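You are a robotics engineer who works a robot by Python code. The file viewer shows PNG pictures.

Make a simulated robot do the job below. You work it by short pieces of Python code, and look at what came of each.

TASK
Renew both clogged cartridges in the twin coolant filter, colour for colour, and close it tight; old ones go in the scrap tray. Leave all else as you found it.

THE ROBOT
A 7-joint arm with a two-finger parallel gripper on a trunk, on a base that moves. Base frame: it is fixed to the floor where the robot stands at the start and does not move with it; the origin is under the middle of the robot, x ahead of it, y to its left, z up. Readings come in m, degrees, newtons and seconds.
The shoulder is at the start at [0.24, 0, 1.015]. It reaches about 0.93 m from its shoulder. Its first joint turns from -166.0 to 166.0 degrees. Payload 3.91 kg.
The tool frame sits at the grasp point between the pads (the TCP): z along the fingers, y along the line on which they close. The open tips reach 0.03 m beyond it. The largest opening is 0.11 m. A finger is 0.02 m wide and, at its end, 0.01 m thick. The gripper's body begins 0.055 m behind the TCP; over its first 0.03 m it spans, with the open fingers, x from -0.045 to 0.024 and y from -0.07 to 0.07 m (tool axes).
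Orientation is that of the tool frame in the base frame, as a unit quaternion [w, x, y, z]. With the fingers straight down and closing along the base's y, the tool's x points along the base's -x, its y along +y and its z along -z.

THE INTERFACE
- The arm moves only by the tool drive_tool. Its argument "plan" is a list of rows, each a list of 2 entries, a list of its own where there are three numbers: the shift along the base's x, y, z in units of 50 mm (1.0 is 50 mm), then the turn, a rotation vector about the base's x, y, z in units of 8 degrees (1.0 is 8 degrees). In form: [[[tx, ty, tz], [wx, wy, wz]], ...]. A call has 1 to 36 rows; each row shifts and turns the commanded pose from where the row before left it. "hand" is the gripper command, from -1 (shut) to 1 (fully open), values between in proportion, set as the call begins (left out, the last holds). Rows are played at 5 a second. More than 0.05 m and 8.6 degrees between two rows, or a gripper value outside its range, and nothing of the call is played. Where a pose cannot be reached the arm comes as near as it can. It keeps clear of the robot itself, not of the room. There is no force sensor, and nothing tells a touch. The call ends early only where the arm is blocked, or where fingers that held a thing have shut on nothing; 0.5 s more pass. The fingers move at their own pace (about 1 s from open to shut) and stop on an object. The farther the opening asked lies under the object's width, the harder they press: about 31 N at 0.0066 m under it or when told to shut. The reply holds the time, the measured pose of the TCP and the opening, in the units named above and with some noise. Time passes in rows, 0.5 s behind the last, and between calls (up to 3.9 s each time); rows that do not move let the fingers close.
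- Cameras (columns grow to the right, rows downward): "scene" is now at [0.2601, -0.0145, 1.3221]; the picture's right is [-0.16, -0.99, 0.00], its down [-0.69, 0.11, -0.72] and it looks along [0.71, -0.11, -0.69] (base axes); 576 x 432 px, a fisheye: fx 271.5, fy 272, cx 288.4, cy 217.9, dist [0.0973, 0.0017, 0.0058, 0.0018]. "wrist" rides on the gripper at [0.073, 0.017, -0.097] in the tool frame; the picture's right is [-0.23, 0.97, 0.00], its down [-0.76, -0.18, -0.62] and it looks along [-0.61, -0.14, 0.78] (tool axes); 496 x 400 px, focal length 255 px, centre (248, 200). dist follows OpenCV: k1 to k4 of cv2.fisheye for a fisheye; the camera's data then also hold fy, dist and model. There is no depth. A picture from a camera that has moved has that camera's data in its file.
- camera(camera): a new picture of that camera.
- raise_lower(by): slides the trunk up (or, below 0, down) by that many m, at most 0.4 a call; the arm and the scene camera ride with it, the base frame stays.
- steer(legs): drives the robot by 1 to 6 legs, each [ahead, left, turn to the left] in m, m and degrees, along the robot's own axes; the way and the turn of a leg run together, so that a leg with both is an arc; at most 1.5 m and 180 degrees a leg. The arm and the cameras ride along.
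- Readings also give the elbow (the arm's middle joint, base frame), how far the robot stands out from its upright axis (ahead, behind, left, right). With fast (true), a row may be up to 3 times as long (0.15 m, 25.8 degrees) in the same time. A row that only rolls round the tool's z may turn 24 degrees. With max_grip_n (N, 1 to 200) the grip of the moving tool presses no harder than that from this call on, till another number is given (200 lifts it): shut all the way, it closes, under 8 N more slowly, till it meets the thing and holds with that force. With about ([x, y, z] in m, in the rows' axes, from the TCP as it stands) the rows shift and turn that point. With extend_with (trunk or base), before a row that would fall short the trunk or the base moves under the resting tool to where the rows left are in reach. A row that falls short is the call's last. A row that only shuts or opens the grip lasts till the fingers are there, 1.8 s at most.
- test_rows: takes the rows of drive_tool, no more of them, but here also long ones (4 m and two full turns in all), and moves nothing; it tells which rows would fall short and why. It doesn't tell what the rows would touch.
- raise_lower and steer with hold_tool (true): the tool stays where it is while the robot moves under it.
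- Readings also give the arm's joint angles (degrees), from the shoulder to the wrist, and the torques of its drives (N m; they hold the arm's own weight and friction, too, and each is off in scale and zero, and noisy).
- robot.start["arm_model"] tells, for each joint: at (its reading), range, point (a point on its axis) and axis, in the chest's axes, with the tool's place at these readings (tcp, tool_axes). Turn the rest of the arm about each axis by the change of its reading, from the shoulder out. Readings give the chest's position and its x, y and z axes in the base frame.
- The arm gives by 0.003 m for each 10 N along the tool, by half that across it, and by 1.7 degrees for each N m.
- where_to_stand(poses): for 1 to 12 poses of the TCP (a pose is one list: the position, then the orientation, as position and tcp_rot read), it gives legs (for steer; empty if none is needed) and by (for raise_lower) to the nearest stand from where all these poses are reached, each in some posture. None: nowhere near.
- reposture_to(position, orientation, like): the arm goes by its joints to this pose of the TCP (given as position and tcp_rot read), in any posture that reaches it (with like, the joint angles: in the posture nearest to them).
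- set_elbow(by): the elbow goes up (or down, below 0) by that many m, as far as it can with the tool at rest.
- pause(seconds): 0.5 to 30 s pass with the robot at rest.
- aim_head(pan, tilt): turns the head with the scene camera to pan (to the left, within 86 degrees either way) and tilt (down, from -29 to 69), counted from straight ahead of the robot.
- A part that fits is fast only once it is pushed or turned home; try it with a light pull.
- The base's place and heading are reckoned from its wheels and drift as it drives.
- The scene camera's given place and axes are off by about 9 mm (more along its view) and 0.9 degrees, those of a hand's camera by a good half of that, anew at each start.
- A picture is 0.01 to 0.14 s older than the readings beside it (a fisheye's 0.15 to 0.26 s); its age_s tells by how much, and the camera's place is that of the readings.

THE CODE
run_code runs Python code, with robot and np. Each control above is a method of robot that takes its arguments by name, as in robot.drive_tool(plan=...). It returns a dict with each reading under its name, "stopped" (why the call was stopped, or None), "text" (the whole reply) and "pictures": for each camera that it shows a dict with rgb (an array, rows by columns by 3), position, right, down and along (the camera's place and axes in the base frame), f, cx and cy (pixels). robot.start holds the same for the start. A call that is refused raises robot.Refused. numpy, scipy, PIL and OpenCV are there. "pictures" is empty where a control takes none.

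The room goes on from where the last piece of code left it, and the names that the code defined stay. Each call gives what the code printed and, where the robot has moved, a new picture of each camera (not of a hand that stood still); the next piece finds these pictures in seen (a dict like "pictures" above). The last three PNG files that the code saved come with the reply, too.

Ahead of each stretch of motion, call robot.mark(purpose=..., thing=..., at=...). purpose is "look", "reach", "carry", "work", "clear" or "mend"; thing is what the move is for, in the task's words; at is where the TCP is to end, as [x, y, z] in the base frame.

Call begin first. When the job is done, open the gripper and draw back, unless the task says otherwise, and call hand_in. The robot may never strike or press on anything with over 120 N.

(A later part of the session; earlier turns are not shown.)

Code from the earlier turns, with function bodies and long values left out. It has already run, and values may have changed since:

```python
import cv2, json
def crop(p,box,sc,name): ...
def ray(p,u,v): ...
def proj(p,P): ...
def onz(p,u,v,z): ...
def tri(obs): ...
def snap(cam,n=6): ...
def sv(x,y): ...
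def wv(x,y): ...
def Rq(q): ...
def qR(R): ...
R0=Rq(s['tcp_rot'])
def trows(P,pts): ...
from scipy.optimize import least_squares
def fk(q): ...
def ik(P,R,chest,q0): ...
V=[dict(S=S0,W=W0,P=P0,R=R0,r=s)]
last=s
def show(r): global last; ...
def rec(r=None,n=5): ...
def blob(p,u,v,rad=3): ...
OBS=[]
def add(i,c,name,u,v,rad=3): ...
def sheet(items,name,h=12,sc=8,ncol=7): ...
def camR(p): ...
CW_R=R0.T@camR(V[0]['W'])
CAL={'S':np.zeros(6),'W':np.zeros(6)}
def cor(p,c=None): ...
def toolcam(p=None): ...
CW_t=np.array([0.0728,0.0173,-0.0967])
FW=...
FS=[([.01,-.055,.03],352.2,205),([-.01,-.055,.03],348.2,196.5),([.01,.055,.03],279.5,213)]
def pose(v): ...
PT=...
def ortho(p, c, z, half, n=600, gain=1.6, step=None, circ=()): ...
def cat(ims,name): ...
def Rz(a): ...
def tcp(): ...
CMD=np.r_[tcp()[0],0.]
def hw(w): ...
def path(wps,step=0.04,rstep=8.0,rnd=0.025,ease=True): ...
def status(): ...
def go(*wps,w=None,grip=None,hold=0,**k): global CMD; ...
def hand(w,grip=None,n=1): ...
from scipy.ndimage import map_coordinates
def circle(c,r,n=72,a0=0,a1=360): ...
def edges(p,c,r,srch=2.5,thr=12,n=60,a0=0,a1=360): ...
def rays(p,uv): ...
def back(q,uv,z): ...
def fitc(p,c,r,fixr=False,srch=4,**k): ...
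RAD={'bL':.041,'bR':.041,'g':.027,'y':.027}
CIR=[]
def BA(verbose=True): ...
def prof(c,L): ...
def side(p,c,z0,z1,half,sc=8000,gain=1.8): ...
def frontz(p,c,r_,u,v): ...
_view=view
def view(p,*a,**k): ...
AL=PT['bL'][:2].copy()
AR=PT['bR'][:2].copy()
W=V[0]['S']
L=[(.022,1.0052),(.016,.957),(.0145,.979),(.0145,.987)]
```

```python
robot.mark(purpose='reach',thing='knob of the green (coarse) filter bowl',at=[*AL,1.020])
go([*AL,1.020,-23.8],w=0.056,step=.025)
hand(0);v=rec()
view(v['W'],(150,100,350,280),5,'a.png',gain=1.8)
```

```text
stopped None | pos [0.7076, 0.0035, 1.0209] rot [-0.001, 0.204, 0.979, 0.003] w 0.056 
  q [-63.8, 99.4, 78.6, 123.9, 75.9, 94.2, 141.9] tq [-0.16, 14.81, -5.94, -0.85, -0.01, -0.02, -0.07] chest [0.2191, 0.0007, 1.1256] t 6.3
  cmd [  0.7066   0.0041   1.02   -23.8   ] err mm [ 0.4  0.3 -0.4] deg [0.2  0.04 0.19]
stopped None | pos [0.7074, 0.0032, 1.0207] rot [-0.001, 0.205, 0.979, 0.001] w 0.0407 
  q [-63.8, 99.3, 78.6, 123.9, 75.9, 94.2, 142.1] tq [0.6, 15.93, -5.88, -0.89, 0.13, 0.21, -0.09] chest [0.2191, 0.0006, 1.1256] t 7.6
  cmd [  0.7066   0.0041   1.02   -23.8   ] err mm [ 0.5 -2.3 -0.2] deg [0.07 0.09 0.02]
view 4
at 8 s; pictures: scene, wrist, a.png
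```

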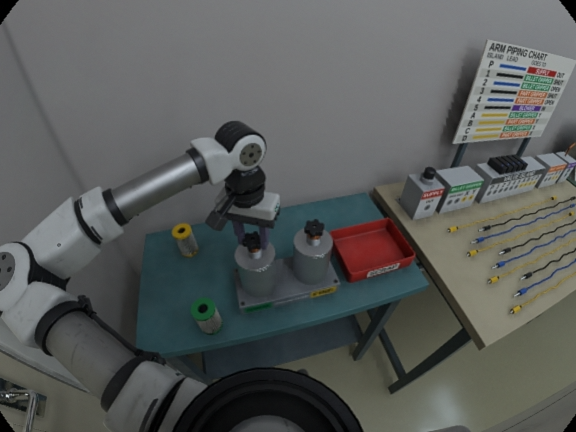

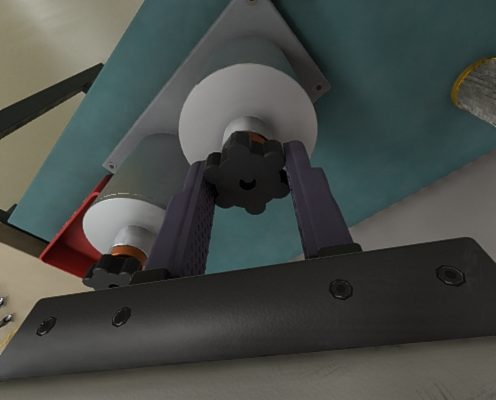

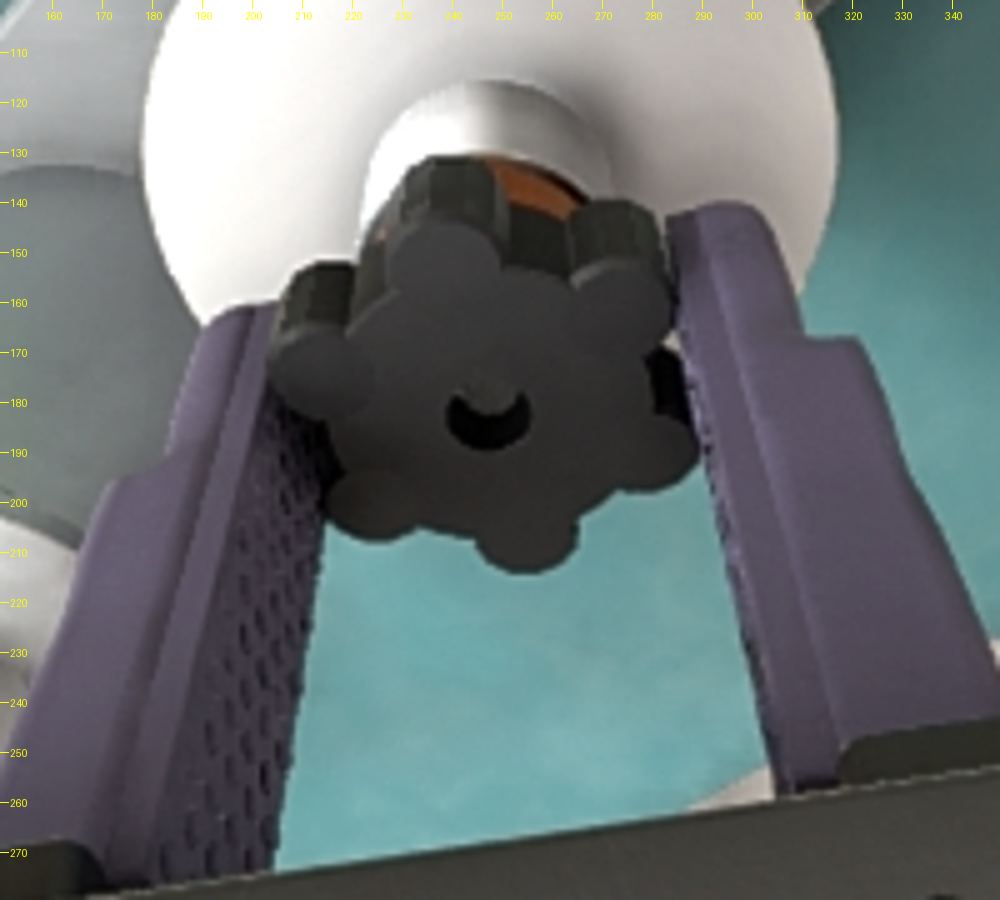

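```python
v=V[4]
print(fitc(v['W'],PT['bL'],.045)[:2])
for n in ('sB','sR','sL'):
    uv=proj(cor(v['W']),PT[n])[0]
    if 4<uv[1]<395:
        b=blob(v['W'],*uv,4);print(n,uv,b,onz(cor(v['W']),*b,PT[n][2])-PT[n])
def tortho(p,z,half=.03,n=600,gain=2.2,circ=(),c=(0,0)):
    # view in tool frame (as base frame with yaw 0, TCP at origin); z = height above TCP
    q=toolcam(p);q['position']=R0@q['position']
    for k in('right','down','along'):q[k]=R0@q[k]
    return ortho(q,c,z,half,n,gain,circ=circ)
def tcam(p):
    q=toolcam(p);q['position']=R0@q['position']
    for k in('right','down','along'):q[k]=R0@q[k]
    return q
cat([tortho(v['W'],-.015,circ=[.0225,.004])],'a.png')
for i in range(len(V)):
    r=V[i]['r'];p,R=fk(r['joint angles']);print(i,(p+r['chest position']).round(4),r['position'],pose(V[i])[0].round(4))
print(proj(cor(toolcam()),[[.01,.0203,.03],[.01,-.0203,.03],[.01,.035,.03],[.01,-.035,.03]]))
```

```text
(array([0.70670652, 0.00186932, 0.95677642]), np.float64(0.04479639371773914))
sB [320.6301727   86.01728595] (np.float64(318.3548387076483), np.float64(87.17096774427159)) [-0.00040987 -0.00234971  0.        ]
sR [112.02527618 165.13202092] (np.float64(111.37278583194215), np.float64(166.21900160854267)) [ 0.00042743 -0.00201913  0.        ]
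0 [ 0.5463 -0.1027  1.0782] [0.5455, -0.1029, 1.0795] [ 0.5459 -0.102   1.0793]
1 [ 0.5466 -0.1021  1.1876] [0.5457, -0.1015, 1.1889] [ 0.5466 -0.102   1.1886]
2 [ 0.6258 -0.1006  1.1887] [0.6254, -0.103, 1.1887] [ 0.6244 -0.1018  1.1883]
3 [0.7055 0.0057 1.0703] [0.7047, 0.006, 1.0704] [0.705  0.0054 1.0701]
4 [0.7073 0.0044 1.02  ] [0.7074, 0.0032, 1.0207] [0.7071 0.0018 1.0198]
[[281.3730774  142.15566247]
 [207.28201171 158.50730754]
 [309.91071788 135.85750271]
 [182.03960063 164.07822142]]
at 8 s; pictures: a.png
```

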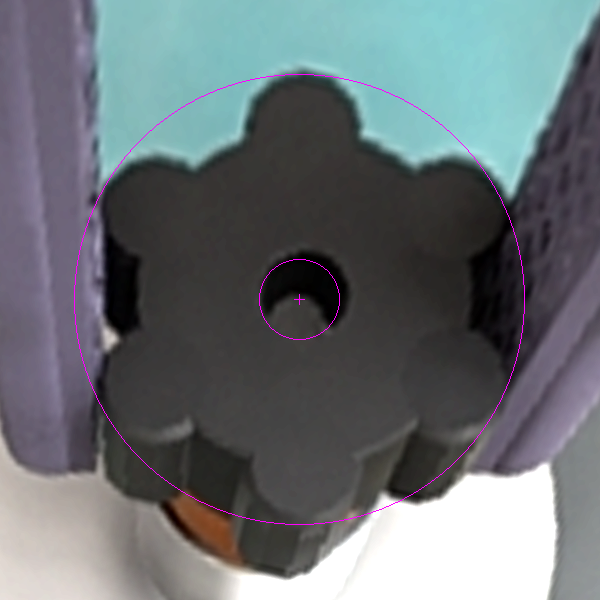

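```python
def twist(a,dz=0,first=(6,12),rs=22,lastr=(10,),hold=0):
    global CMD
    A=abs(a);st=list(first);rem=A-sum(first)-sum(lastr)
    if rem<0: n=int(np.ceil(A/min(rs,8)));st=[A/n]*n
    else: n=int(np.ceil(rem/rs));st+=([rem/n]*n if n else [])+list(lastr)
    rows=[[[0,0,dz*x/A/.05],[0,0,float(np.sign(a))*x/8]] for x in st]+[[[0,0,0],[0,0,0]]]*hold
    try: r=robot.drive_tool(plan=rows)
    except robot.Refused as e:
        print('refused',e);r=robot.drive_tool(plan=rows,fast=True)
    CMD=CMD+[0,0,dz,a];show(r);status();print('  fk',(fk(r['joint angles'])[0]+[.2191,.0007,1.1256]).round(4))
    if r['stopped']: raise Exception(r['text'])
robot.mark(purpose='work',thing='knob of the green (coarse) filter bowl',at=[*AL,1.020])
twist(120,dz=0.0007);v=rec()
cat([tortho(V[4]['W'],-.015,circ=[.0225,.004]),tortho(v['W'],-.015,circ=[.0225,.004])],'a.png')
view(v['S'],(220,190,300,280),10,'b.png',gain=1.8)
```

```text
stopped None | pos [0.7052, 0.0055, 1.0207] rot [0.0, 0.744, -0.668, -0.001] w 0.0407 
  q [-65.7, 108.8, 83.1, 123.9, 70.4, 85.1, 25.2] tq [1.69, 14.04, -7.34, -2.99, 0.2, -1.15, -0.08] chest [0.2189, 0.0012, 1.1233] t 9.7
  cmd [ 0.7066  0.0041  1.0207 96.2   ] err mm [-0.5  1.5 -0.5] deg [-0.11  0.13 -0.06]
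  fk [0.7063 0.0059 1.0215]
view 5
at 10 s; pictures: scene, wrist, a.png, b.png
```

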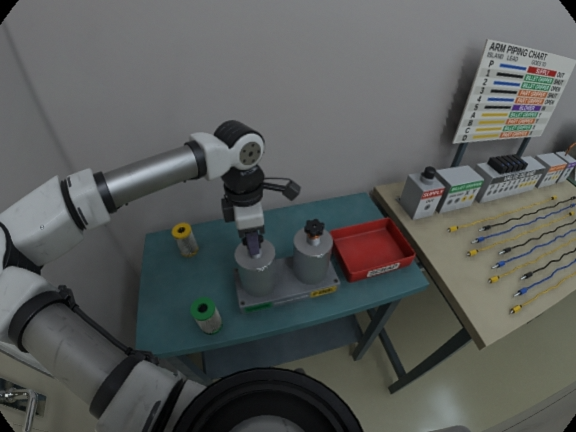

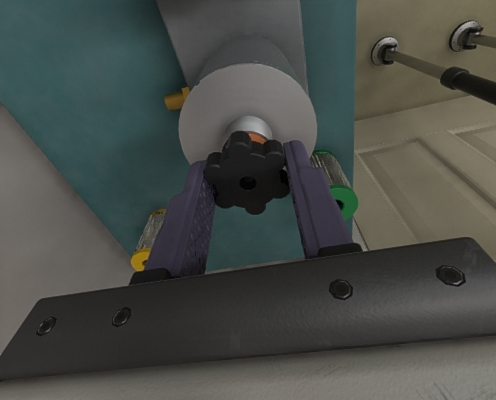

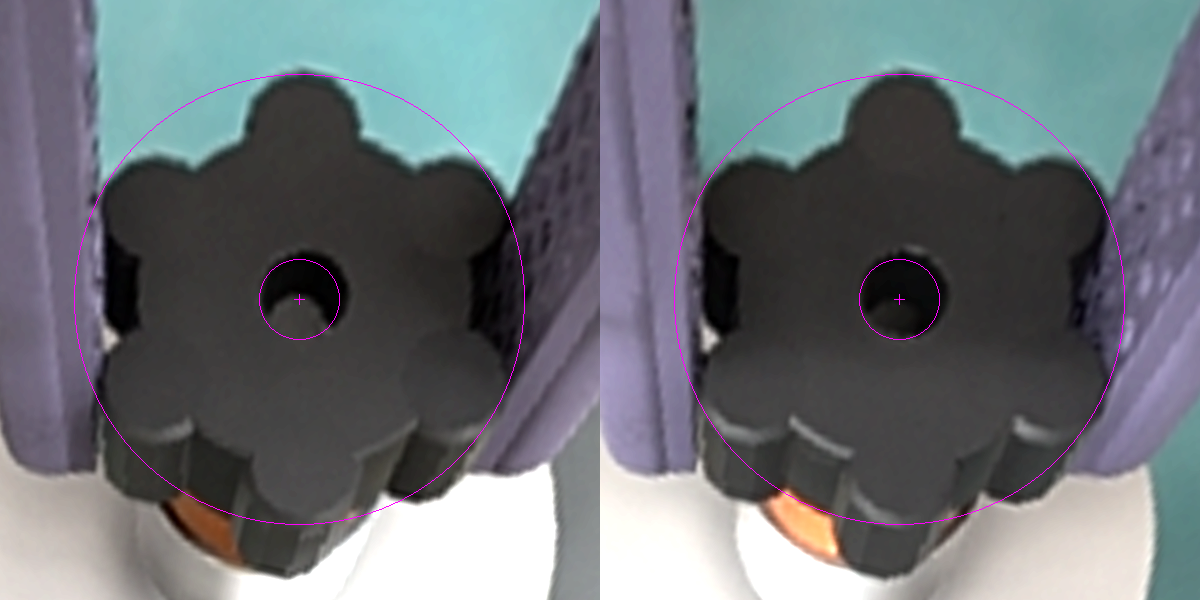

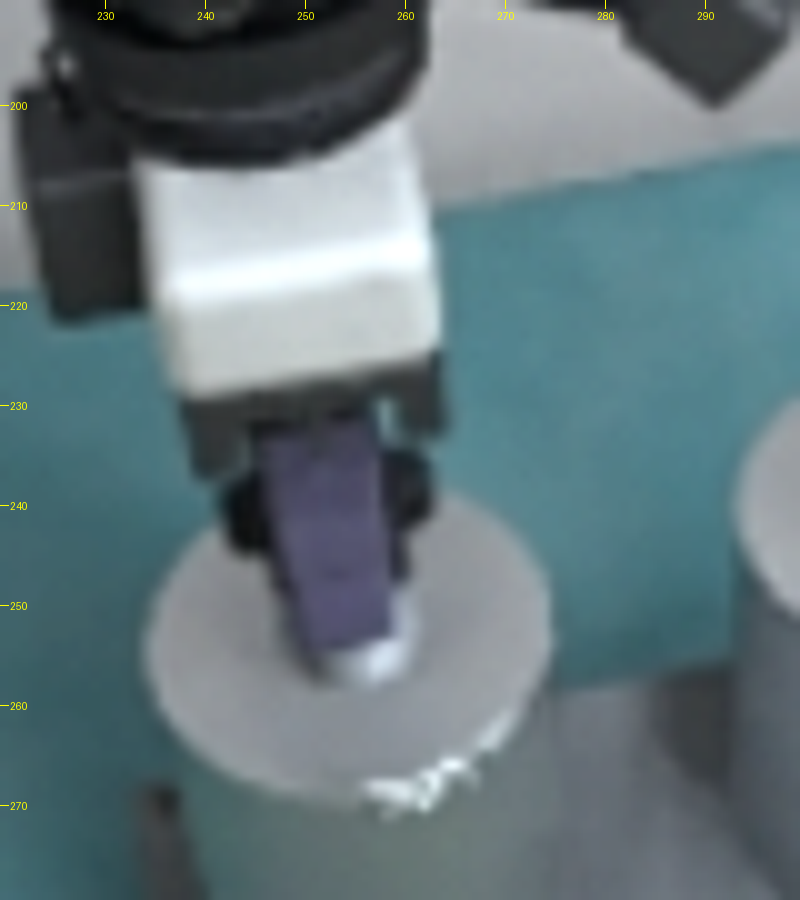

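```python
def fit3(p,c,r,srch=4,n=180,**k):
    c=np.array(c,float);q=cor(p)
    for sr in (srch,2,1.6):
        e=edges(p,c,r,sr,n=n,**k)
        o=least_squares(lambda x:np.linalg.norm(back(q,e,x[2])-x,axis=1)-r,c,loss='cauchy',f_scale=.0002);c=o.x
    return c,int((np.abs(o.fun)<.0004).sum())
for i in (3,4,5): print(i,fit3(tcam(V[i]['W']),[0,0,.9568-V[i]['P'][2]],.045))
```

```text
3 (array([ 0.00232837, -0.00087594, -0.11390549]), 144)
4 (array([ 0.0000462 , -0.00023698, -0.06371632]), 113)
5 (array([-0.00011391, -0.0003226 , -0.06384229]), 113)
at 10 s; pictures: none, as the robot has not moved
```

```python
twist(180,dz=0.0007);v=rec()
print(fit3(tcam(v['W']),[0,0,-.0645],.045))
cat([tortho(V[4]['W'],-.015,circ=[.0225,.004]),tortho(v['W'],-.015,circ=[.0225,.004])],'a.png')
view(v['S'],(220,190,300,280),10,'b.png',gain=1.8)
```

```text
stopped None | pos [0.7048, 0.003, 1.021] rot [0.0, 0.667, 0.745, 0.0] w 0.0407 
  q [-65.6, 110.1, 83.7, 124.0, 69.8, 83.8, -154.7] tq [-1.11, 15.44, -6.52, -2.79, 0.51, 0.03, -0.05] chest [0.2182, -0.0005, 1.1257] t 12.1
  cmd [  0.7066   0.0041   1.0214 276.2   ] err mm [-0.4 -1.1 -0.1] deg [ 0.03 -0.07 -0.03]
  fk [0.7064 0.0037 1.0216]
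view 6
(array([-0.0001176 , -0.00017974, -0.06455468]), 114)
at 12 s; pictures: scene, wrist, a.png, b.png
```

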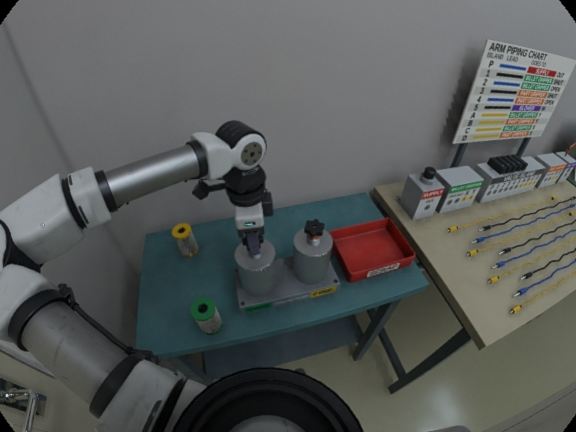

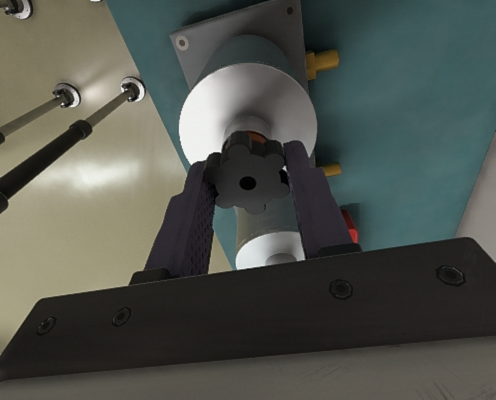

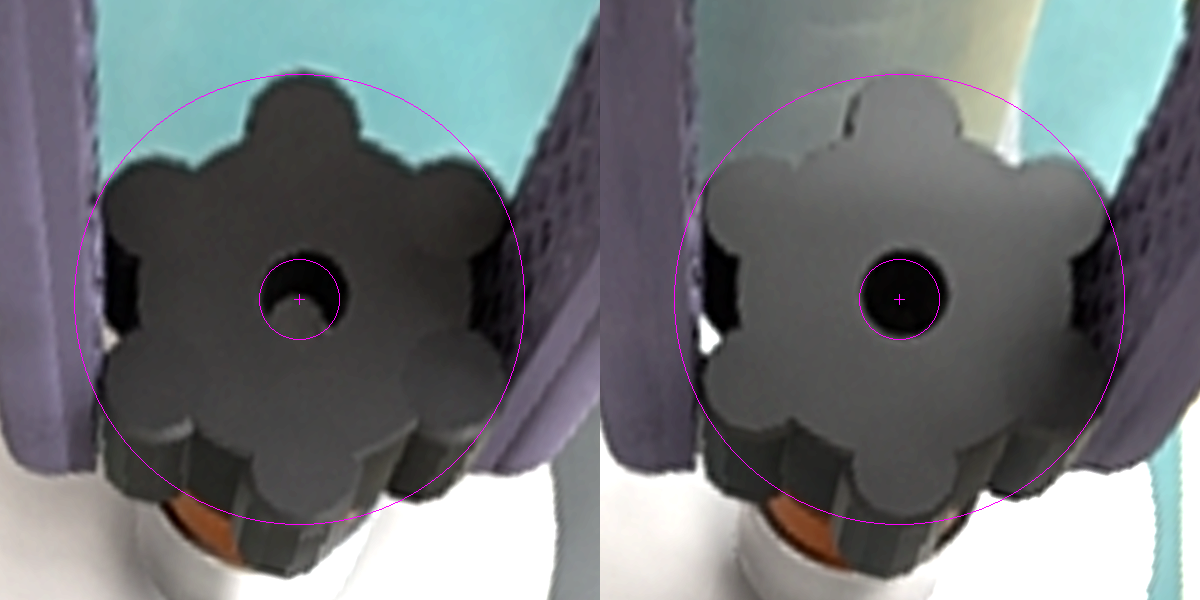

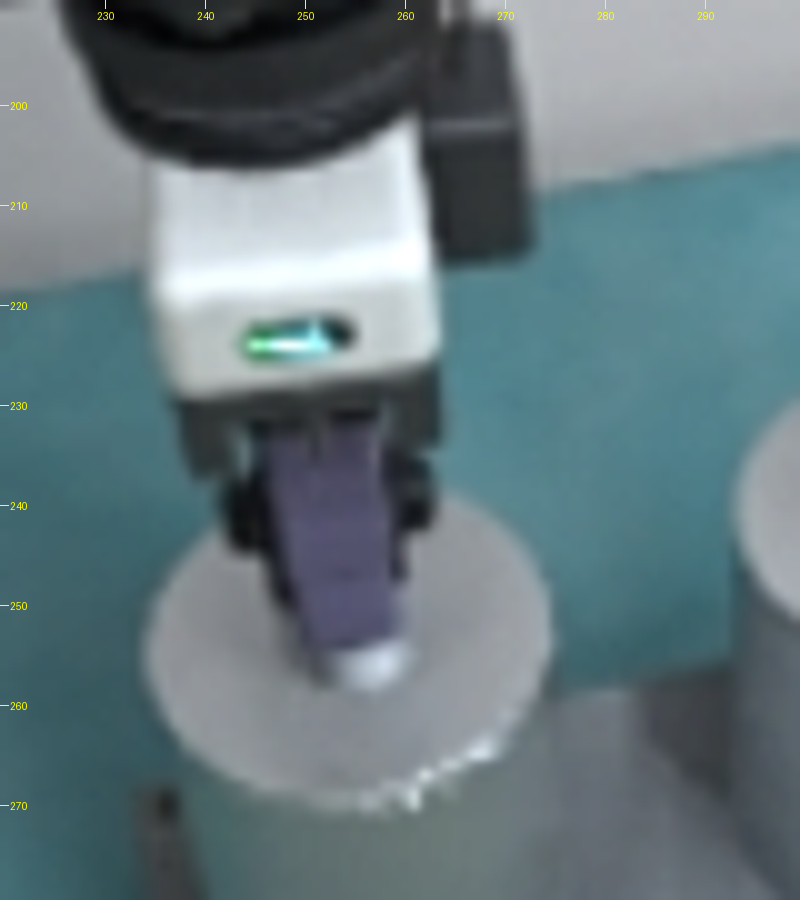

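```python
def height(guess):
    p=snap('wrist',3);c,n=fit3(tcam(p),[0,0,-guess],.045);return -c[2],c,n,p
import io,contextlib
def quiet(f,*a,**k):
    with contextlib.redirect_stdout(io.StringIO()): return f(*a,**k)
H0=0.06372;Z0=1.020
def stroke_off(rise):
    quiet(hand,0.054)
    quiet(twist,-300,dz=Z0+rise-CMD[2],first=(12,),rs=23.9,lastr=(12,))
    quiet(hand,0)
    h0=height(H0+rise)[0]
    quiet(twist,300,dz=0.003,first=(12,),rs=23.9,lastr=(12,))
    h,c,n,p=height(H0+rise+.001)
    print('w',last['grip_width'],'start rise',round((h0-H0)*1e3,2),'end rise',round((h-H0)*1e3,2),'cmd rise',round((CMD[2]-Z0)*1e3,2),c.round(4),n,last['joint torques'],last['joint angles'][6])
    return h-H0,p
rise,p=stroke_off(0.001)
cat([tortho(V[4]['W'],-.015,circ=[.0225,.004]),tortho(p,-.015,circ=[.0225,.004])],'a.png')
```

```text
w 0.0404 start rise 1.53 end rise 2.67 cmd rise 4.0 [-0.0003  0.     -0.0664] 115 [-0.8, 16.25, -7.12, -3.36, 0.74, -0.05, -0.1] -154.9
at 20 s; pictures: scene, wrist, a.png
```

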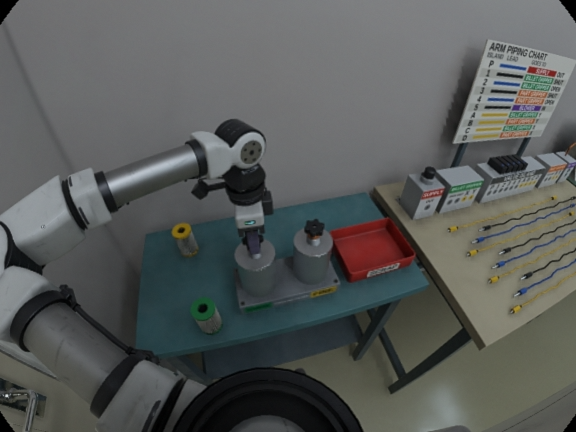

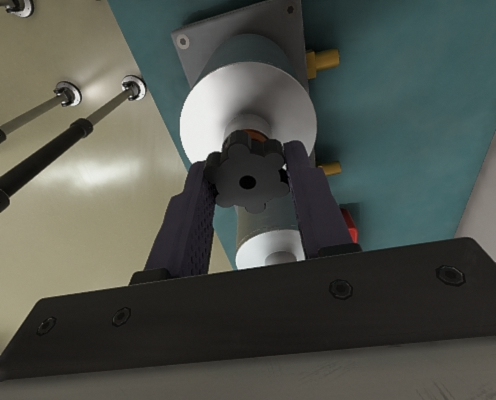

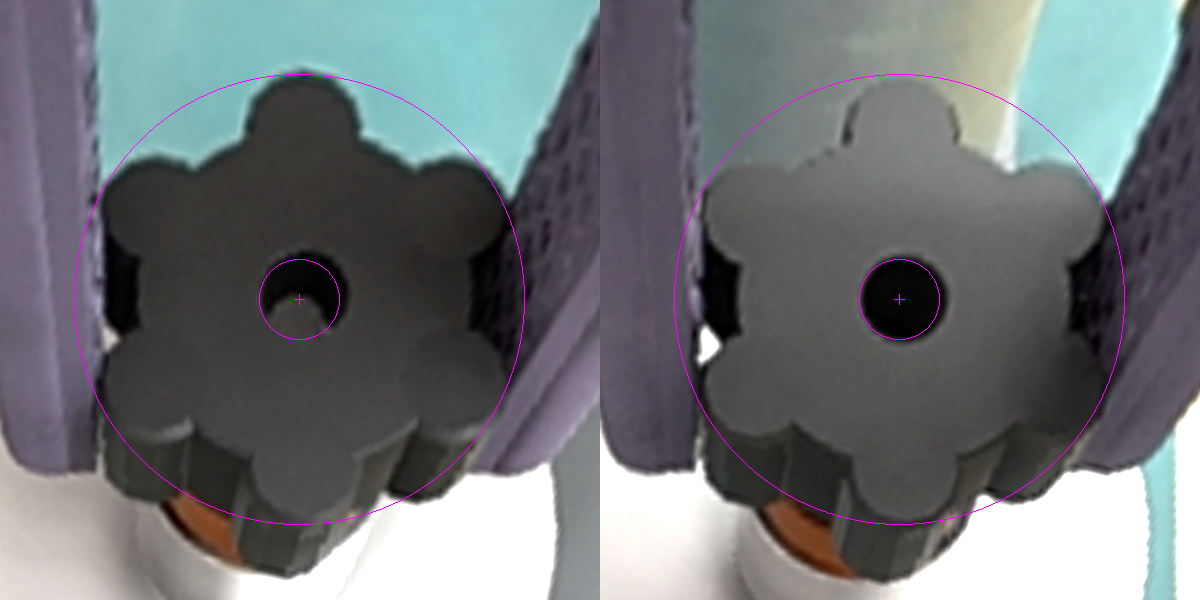

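```python
def stroke_off(rise):
    quiet(hand,0.054)
    quiet(twist,-300,dz=Z0+rise-0.0003-CMD[2],first=(12,),rs=23.9,lastr=(12,))
    quiet(hand,0)
    h0=height(H0+rise)[0]
    quiet(twist,300,dz=0.0035,first=(12,),rs=23.9,lastr=(12,))
    h,c,n,p=height(H0+rise+.002)
    print('w',last['grip_width'],'start rise',round((h0-H0)*1e3,2),'end rise',round((h-H0)*1e3,2),'cmd rise',round((CMD[2]-Z0)*1e3,2),c.round(4),n,last['joint torques'],last['joint angles'][6])
    return h-h0,p
NS=2
for k in range(3):
    d,p=stroke_off(NS*0.00104);NS+=1
    if d>0.002 or d<0.0004: break
print(NS)
cat([tortho(V[4]['W'],-.015,circ=[.0225,.004]),tortho(p,-.015,circ=[.0225,.004])],'a.png')
```

```text
w 0.0404 start rise 1.79 end rise 2.93 cmd rise 5.28 [-0.0001  0.     -0.0666] 117 [-0.35, 16.76, -7.13, -3.27, 0.48, 0.32, -0.11] -154.8
w 0.0403 start rise 3.15 end rise 4.34 cmd rise 6.32 [ 0.0004 -0.0002 -0.0681] 117 [-0.32, 16.24, -6.82, -3.44, 0.58, 0.15, -0.1] -154.8
w 0.0403 start rise 4.14 end rise 7.47 cmd rise 7.36 [-0.0002 -0.0006 -0.0712] 118 [-1.68, 14.73, -6.24, -2.84, 0.58, 0.24, -0.08] -154.8
5
at 46 s; pictures: scene, wrist, a.png
```

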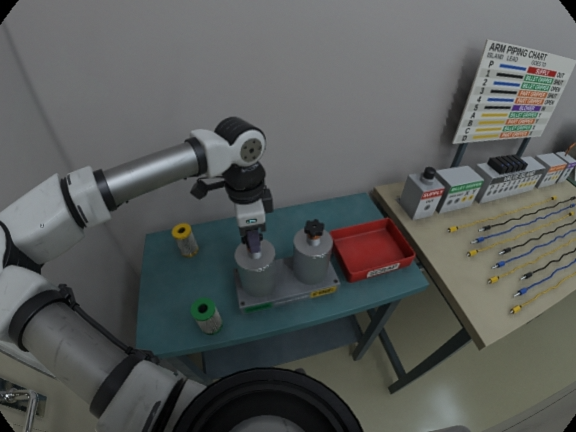

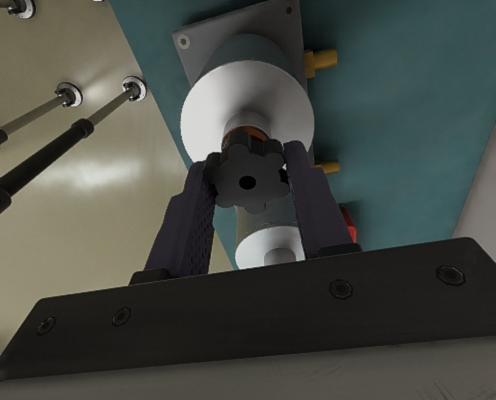

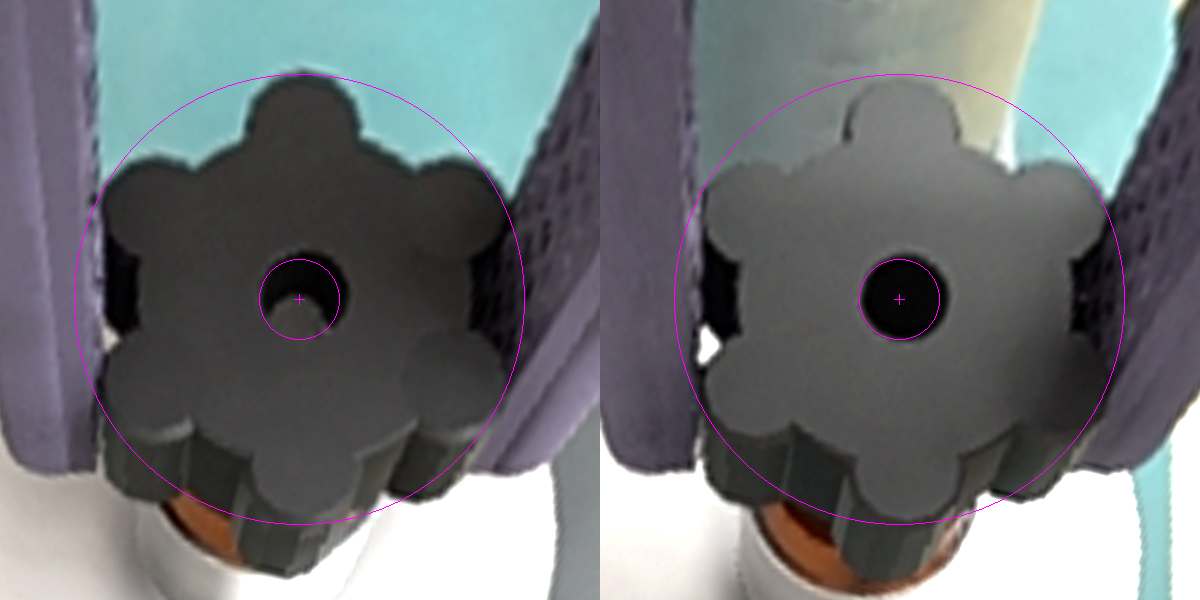

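```python
KP=np.array([0.735,0.150])
robot.mark(purpose='carry',thing='knob of the green (coarse) filter bowl',at=[*KP,0.843])
go([*AL,1.065],step=.02);v=rec()
view(v['W'],(170,40,330,230),6,'a.png',gain=1.6)
view(v['S'],(220,190,300,280),10,'b.png',gain=1.8)
for i in (0,1):
    c,r_,e=fitc(V[i]['W'],PT['g'],.027,a0=-80,a1=130);print(c,r_,len(e))
print(frontz(V[0]['W'],PT['g'],.027,420,66),frontz(V[0]['S'],PT['g'],.027,203,283.3),frontz(V[0]['S'],PT['y'],.027,183,212))
print(tri([(cor(V[0]['W']),*wv(1083,50)[1:]),(cor(V[1]['W']),349.5,87)]))
view(V[0]['W'],(340,40,496,140),8,'c.png',gain=1.5,pts=prof(PT['g'],[(.027,.8877),(.027,.808)]))
```

```text
stopped None | pos [0.7062, 0.0041, 1.066] rot [-0.001, 0.667, 0.745, -0.001] w 0.0403 
  q [-66.1, 111.6, 77.9, 121.3, 65.3, 88.6, -153.5] tq [0.14, 14.93, -6.25, -2.34, -0.17, 0.12, -0.02] chest [0.2183, -0.0003, 1.126] t 46.8
  cmd [  0.7066   0.0041   1.065  276.2   ] err mm [-0.5  0.7  1.2] deg [ 0.04  0.11 -0.03]
view 7
[0.62284662 0.13468414 0.88773635] 0.028202316253123482 37
[0.6234785  0.13473364 0.88773635] 0.027798968890106503 55
0.7963 0.7986 0.799
(array([0.6565, 0.0707, 0.7651]), [0.0007, 0.0007])
at 47 s; pictures: scene, wrist, a.png, b.png, c.png
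```

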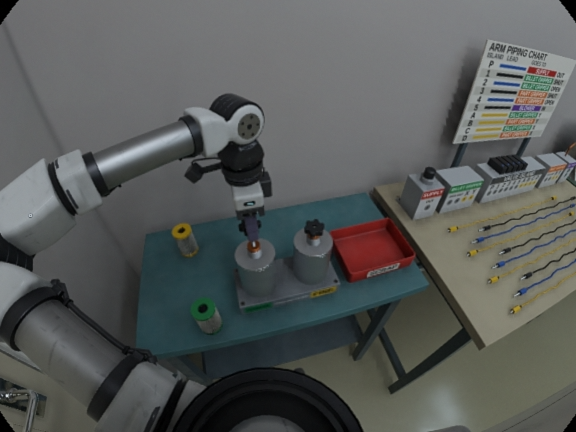

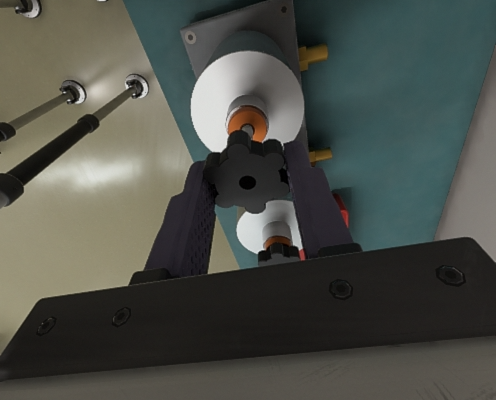

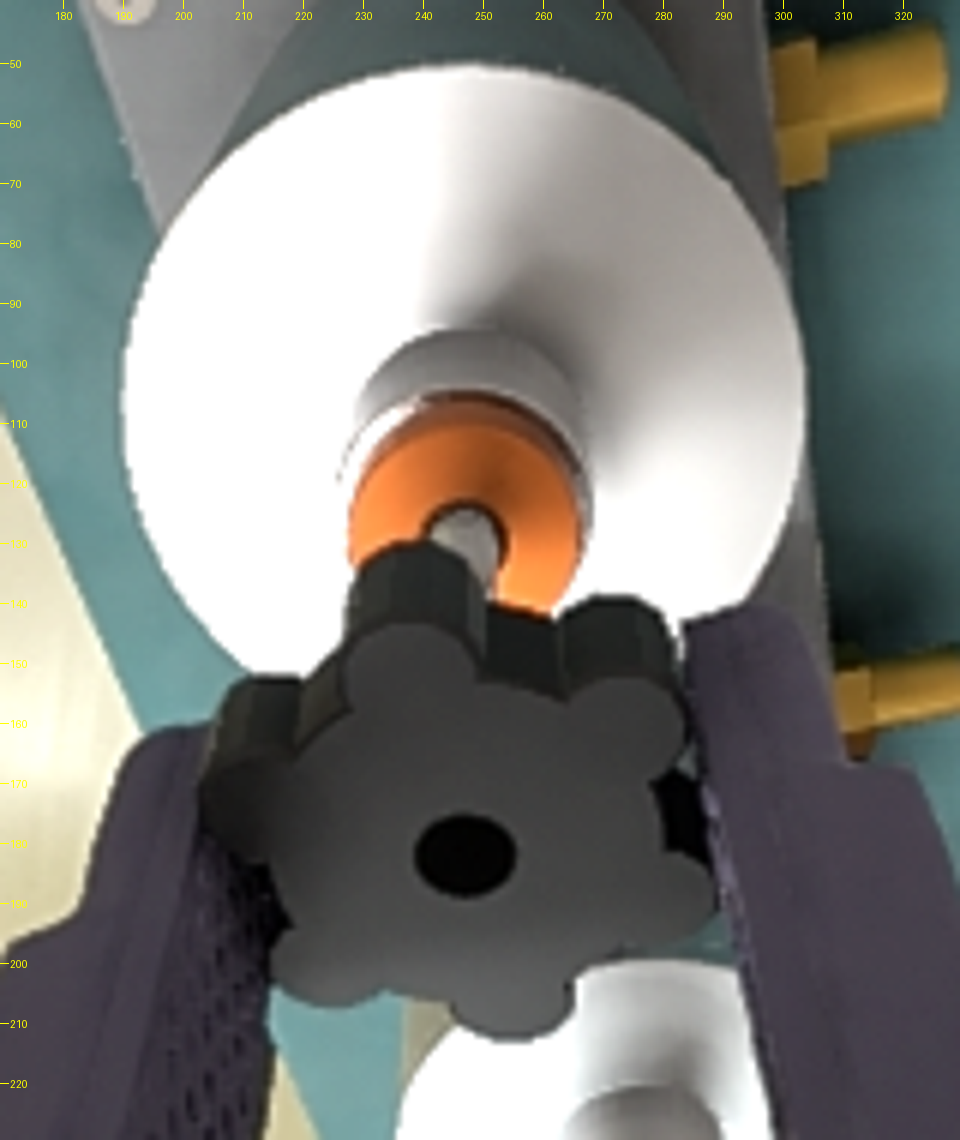

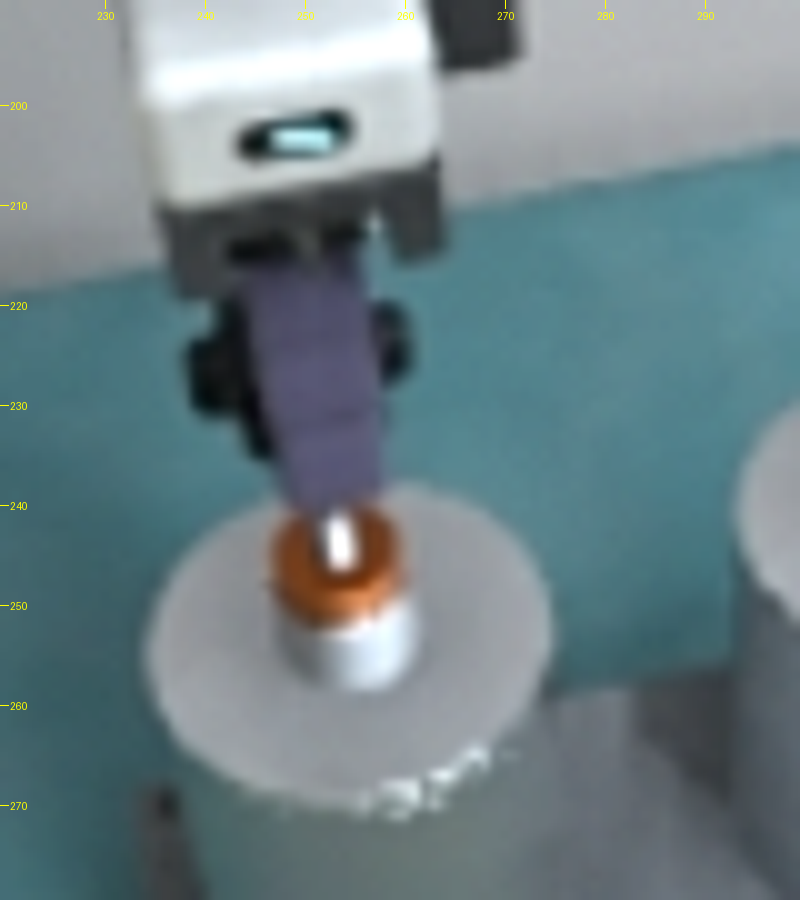

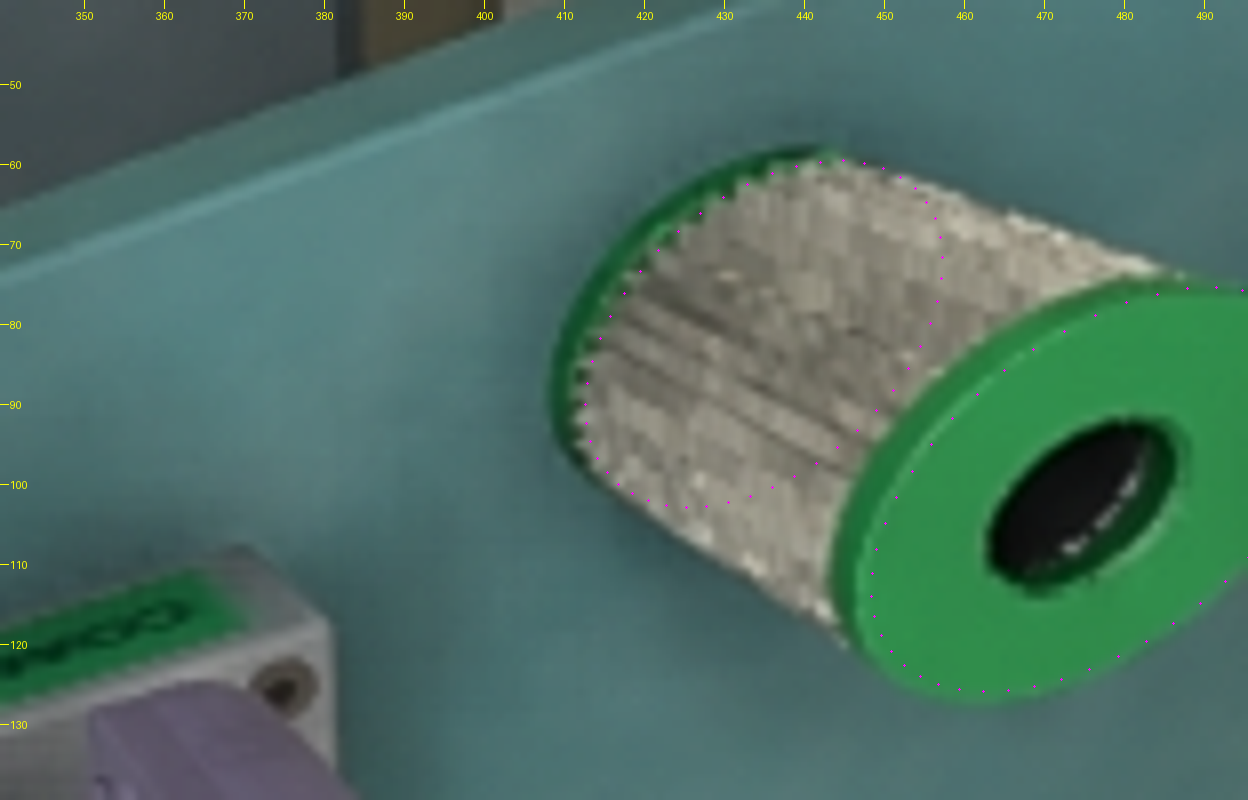

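```python
def setpose(p,P,yaw,R=None):
    q=dict(p);R=Rz(yaw)@R0 if R is None else R;q['position']=np.array(P)+R@CW_t;q['right'],q['down'],q['along']=(R@CW_R).T;return q
def lineedge(p,A,B,srch=5,n=30,mode='grad'):
    q=cor(p);a=proj(q,np.linspace(A,B,n));t=a[-1]-a[0];t/=np.linalg.norm(t);N=np.array([t[1],-t[0]]);img=p['rgb'].astype(float);ss=np.arange(-srch,srch,.1);out=[]
    for x in a:
        if not(6<x[0]<img.shape[1]-6 and 6<x[1]<img.shape[0]-6):continue
        f=lambda o:np.stack([map_coordinates(img[...,k],[x[1]+N[1]*(ss+o),x[0]+N[0]*(ss+o)],order=1) for k in range(3)],1)
        g=np.linalg.norm(f(.7)-f(-.7),axis=1) if mode=='grad' else f(0).sum(1)
        out.append(x+N*ss[g.argmax()])
    return np.array(out)
print([onz(cor(V[7]['W']),u,v_,.8).round(4) for u,v_ in[(122,0),(190,165)]])
A=onz(cor(V[7]['W']),125,8,.8);B=onz(cor(V[7]['W']),186,155,.8)
e7=lineedge(V[7]['W'],A,B);e0=lineedge(V[0]['W'],A,B,mode='max',srch=6);e2=lineedge(V[0]['S'],A,B,mode='max',srch=3)
for z in (.795,.8,.805):
    o=[]
    for p,e in((V[7]['W'],e7),(V[0]['W'],e0),(V[0]['S'],e2)):
        Q=back(cor(p),e,z);o.append(round(float(np.median(Q[:,0]+.105*Q[:,1])),4))
    print(z,o)
for r_ in(.0275,.028):print(frontz(V[0]['W'],np.array([.623,.1347]),r_,420,65.5),frontz(V[0]['S'],np.array([.623,.1347]),r_,203,283.3),frontz(V[3]['W'],PT['y'],r_,432,68))
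```

```text
[array([0.5766, 0.0913, 0.8   ]), array([ 0.5931, -0.1242,  0.8   ])]
0.795 [0.5849, 0.5885, 0.5904]
0.8 [0.5868, 0.5869, 0.5872]
0.805 [0.5888, 0.5852, 0.584]
0.7966 0.7991 0.7995
0.7975 0.7998 0.8003
at 47 s; pictures: none, as the robot has not moved
```

```python
KP=np.array([0.748,0.160]);KZ=0.834
robot.mark(purpose='carry',thing='knob of the green (coarse) filter bowl',at=[*KP,KZ])
go([*KP,1.05],[*KP,KZ+.008],rnd=.06)
go([*KP,KZ],step=.004)
v=rec()
cat([tortho(V[7]['W'],-.015,circ=[.0225,.004]),tortho(v['W'],-.015,circ=[.0225,.004])],'a.png')
```

```text
stopped None | pos [0.7479, 0.1593, 0.8419] rot [-0.001, 0.668, 0.744, -0.001] w 0.0403 
  q [-75.1, 91.6, 102.8, 111.2, 93.1, 77.5, -132.5] tq [0.04, 17.8, -6.81, 0.7, -0.02, 0.01, -0.07] chest [0.2183, -0.0003, 1.126] t 49.4
  cmd [  0.748   0.16    0.842 276.2  ] err mm [-1.2 -0.4 -0.1] deg [ 0.04  0.03 -0.09]
stopped None | pos [0.7474, 0.1601, 0.8348] rot [-0.001, 0.668, 0.744, -0.001] w 0.0403 
  q [-74.9, 91.0, 103.6, 110.9, 93.9, 77.0, -132.5] tq [0.26, 17.43, -6.62, 0.52, -0.02, -0.01, -0.06] chest [0.2183, -0.0003, 1.126] t 50.6
  cmd [  0.748   0.16    0.834 276.2  ] err mm [-0.3 -0.2  1.8] deg [-0.09  0.15 -0.08]
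view 8
at 51 s; pictures: scene, wrist, a.png
```

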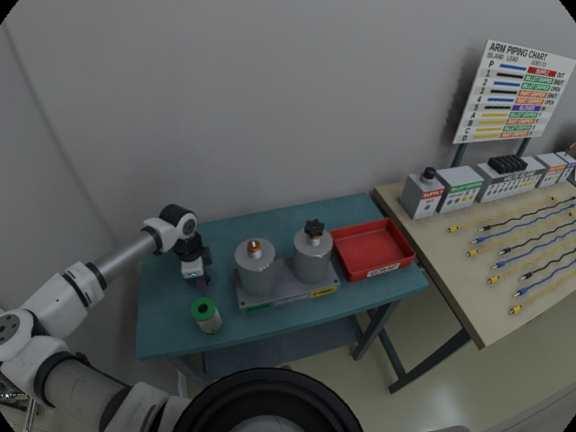

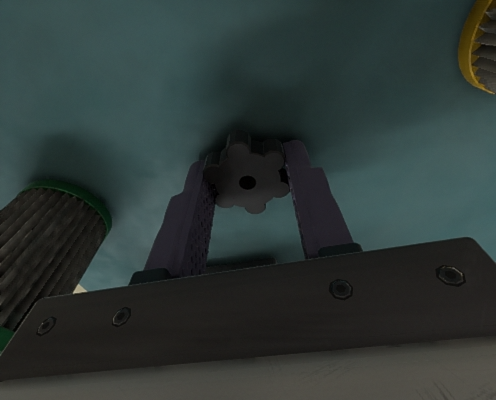

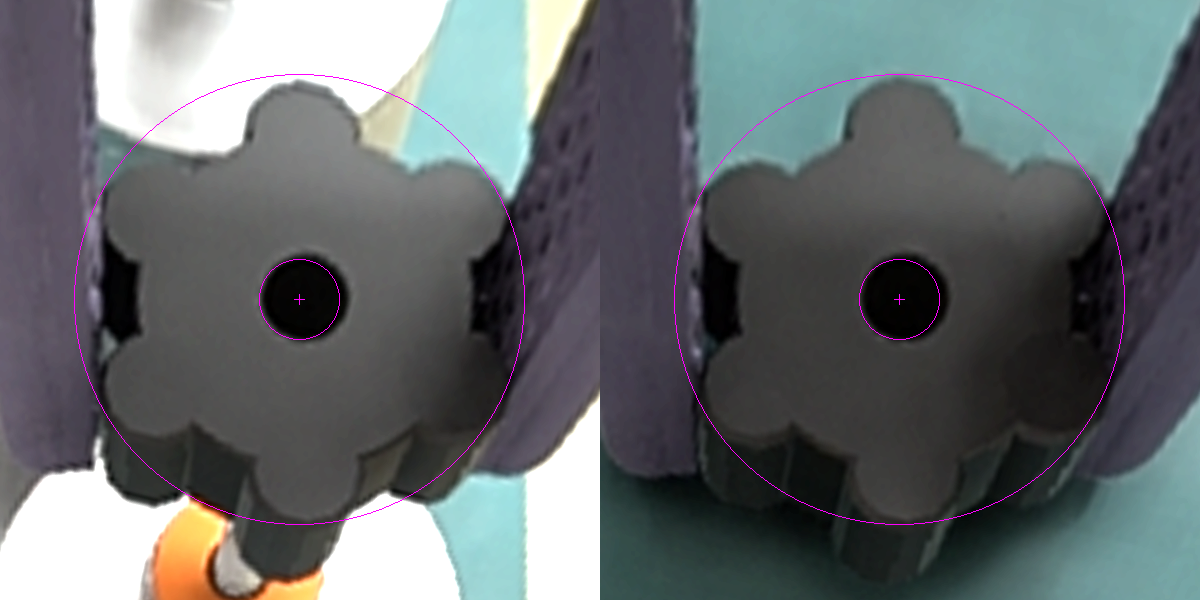

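```python
robot.mark(purpose='clear',thing='knob of the green (coarse) filter bowl',at=[*KP,KZ])
hand(0.054);pk=snap('wrist',3)
robot.mark(purpose='reach',thing='green (coarse) filter bowl',at=[*AL,0.990])
go([*KP,1.065],[*AL,1.065],[*AL,1.04],rnd=.06);v=rec()
print(fit3(tcam(v['W']),[0,0,-.083],.045))
cat([tortho(pk,-.015,circ=[.0225,.004]),tortho(v['W'],-.055,circ=[.0145,.005])],'a.png')
view(v['W'],(190,70,310,190),8,'b.png',gain=1.4)
view(v['S'],(230,220,280,275),16,'c.png',gain=1.6,grid=5)
```

```text
stopped None | pos [0.7474, 0.1601, 0.8347] rot [-0.001, 0.668, 0.744, -0.001] w 0.0546 
  q [-74.9, 91.0, 103.6, 110.9, 93.9, 77.0, -132.5] tq [0.26, 17.79, -6.59, 0.57, -0.08, 0.06, -0.05] chest [0.2183, -0.0003, 1.126] t 51.4
  cmd [  0.748   0.16    0.834 276.2  ] err mm [-0.3 -0.2  1.7] deg [-0.1   0.14 -0.07]
stopped None | pos [0.7069, 0.0033, 1.0415] rot [-0.001, 0.667, 0.745, -0.001] w 0.0546 
  q [-65.7, 110.2, 80.9, 122.7, 68.1, 86.5, -154.2] tq [0.82, 13.85, -5.76, -2.13, 0.02, -0.04, -0.05] chest [0.2182, -0.0003, 1.126] t 54.2
  cmd [  0.7066   0.0041   1.04   276.2   ] err mm [0.5 0.1 1.7] deg [ 0.02  0.02 -0.04]
view 9
(array([ 0.00092194, -0.00145613, -0.0845562 ]), 170)
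at 54 s; pictures: scene, wrist, a.png, b.png, c.png
```

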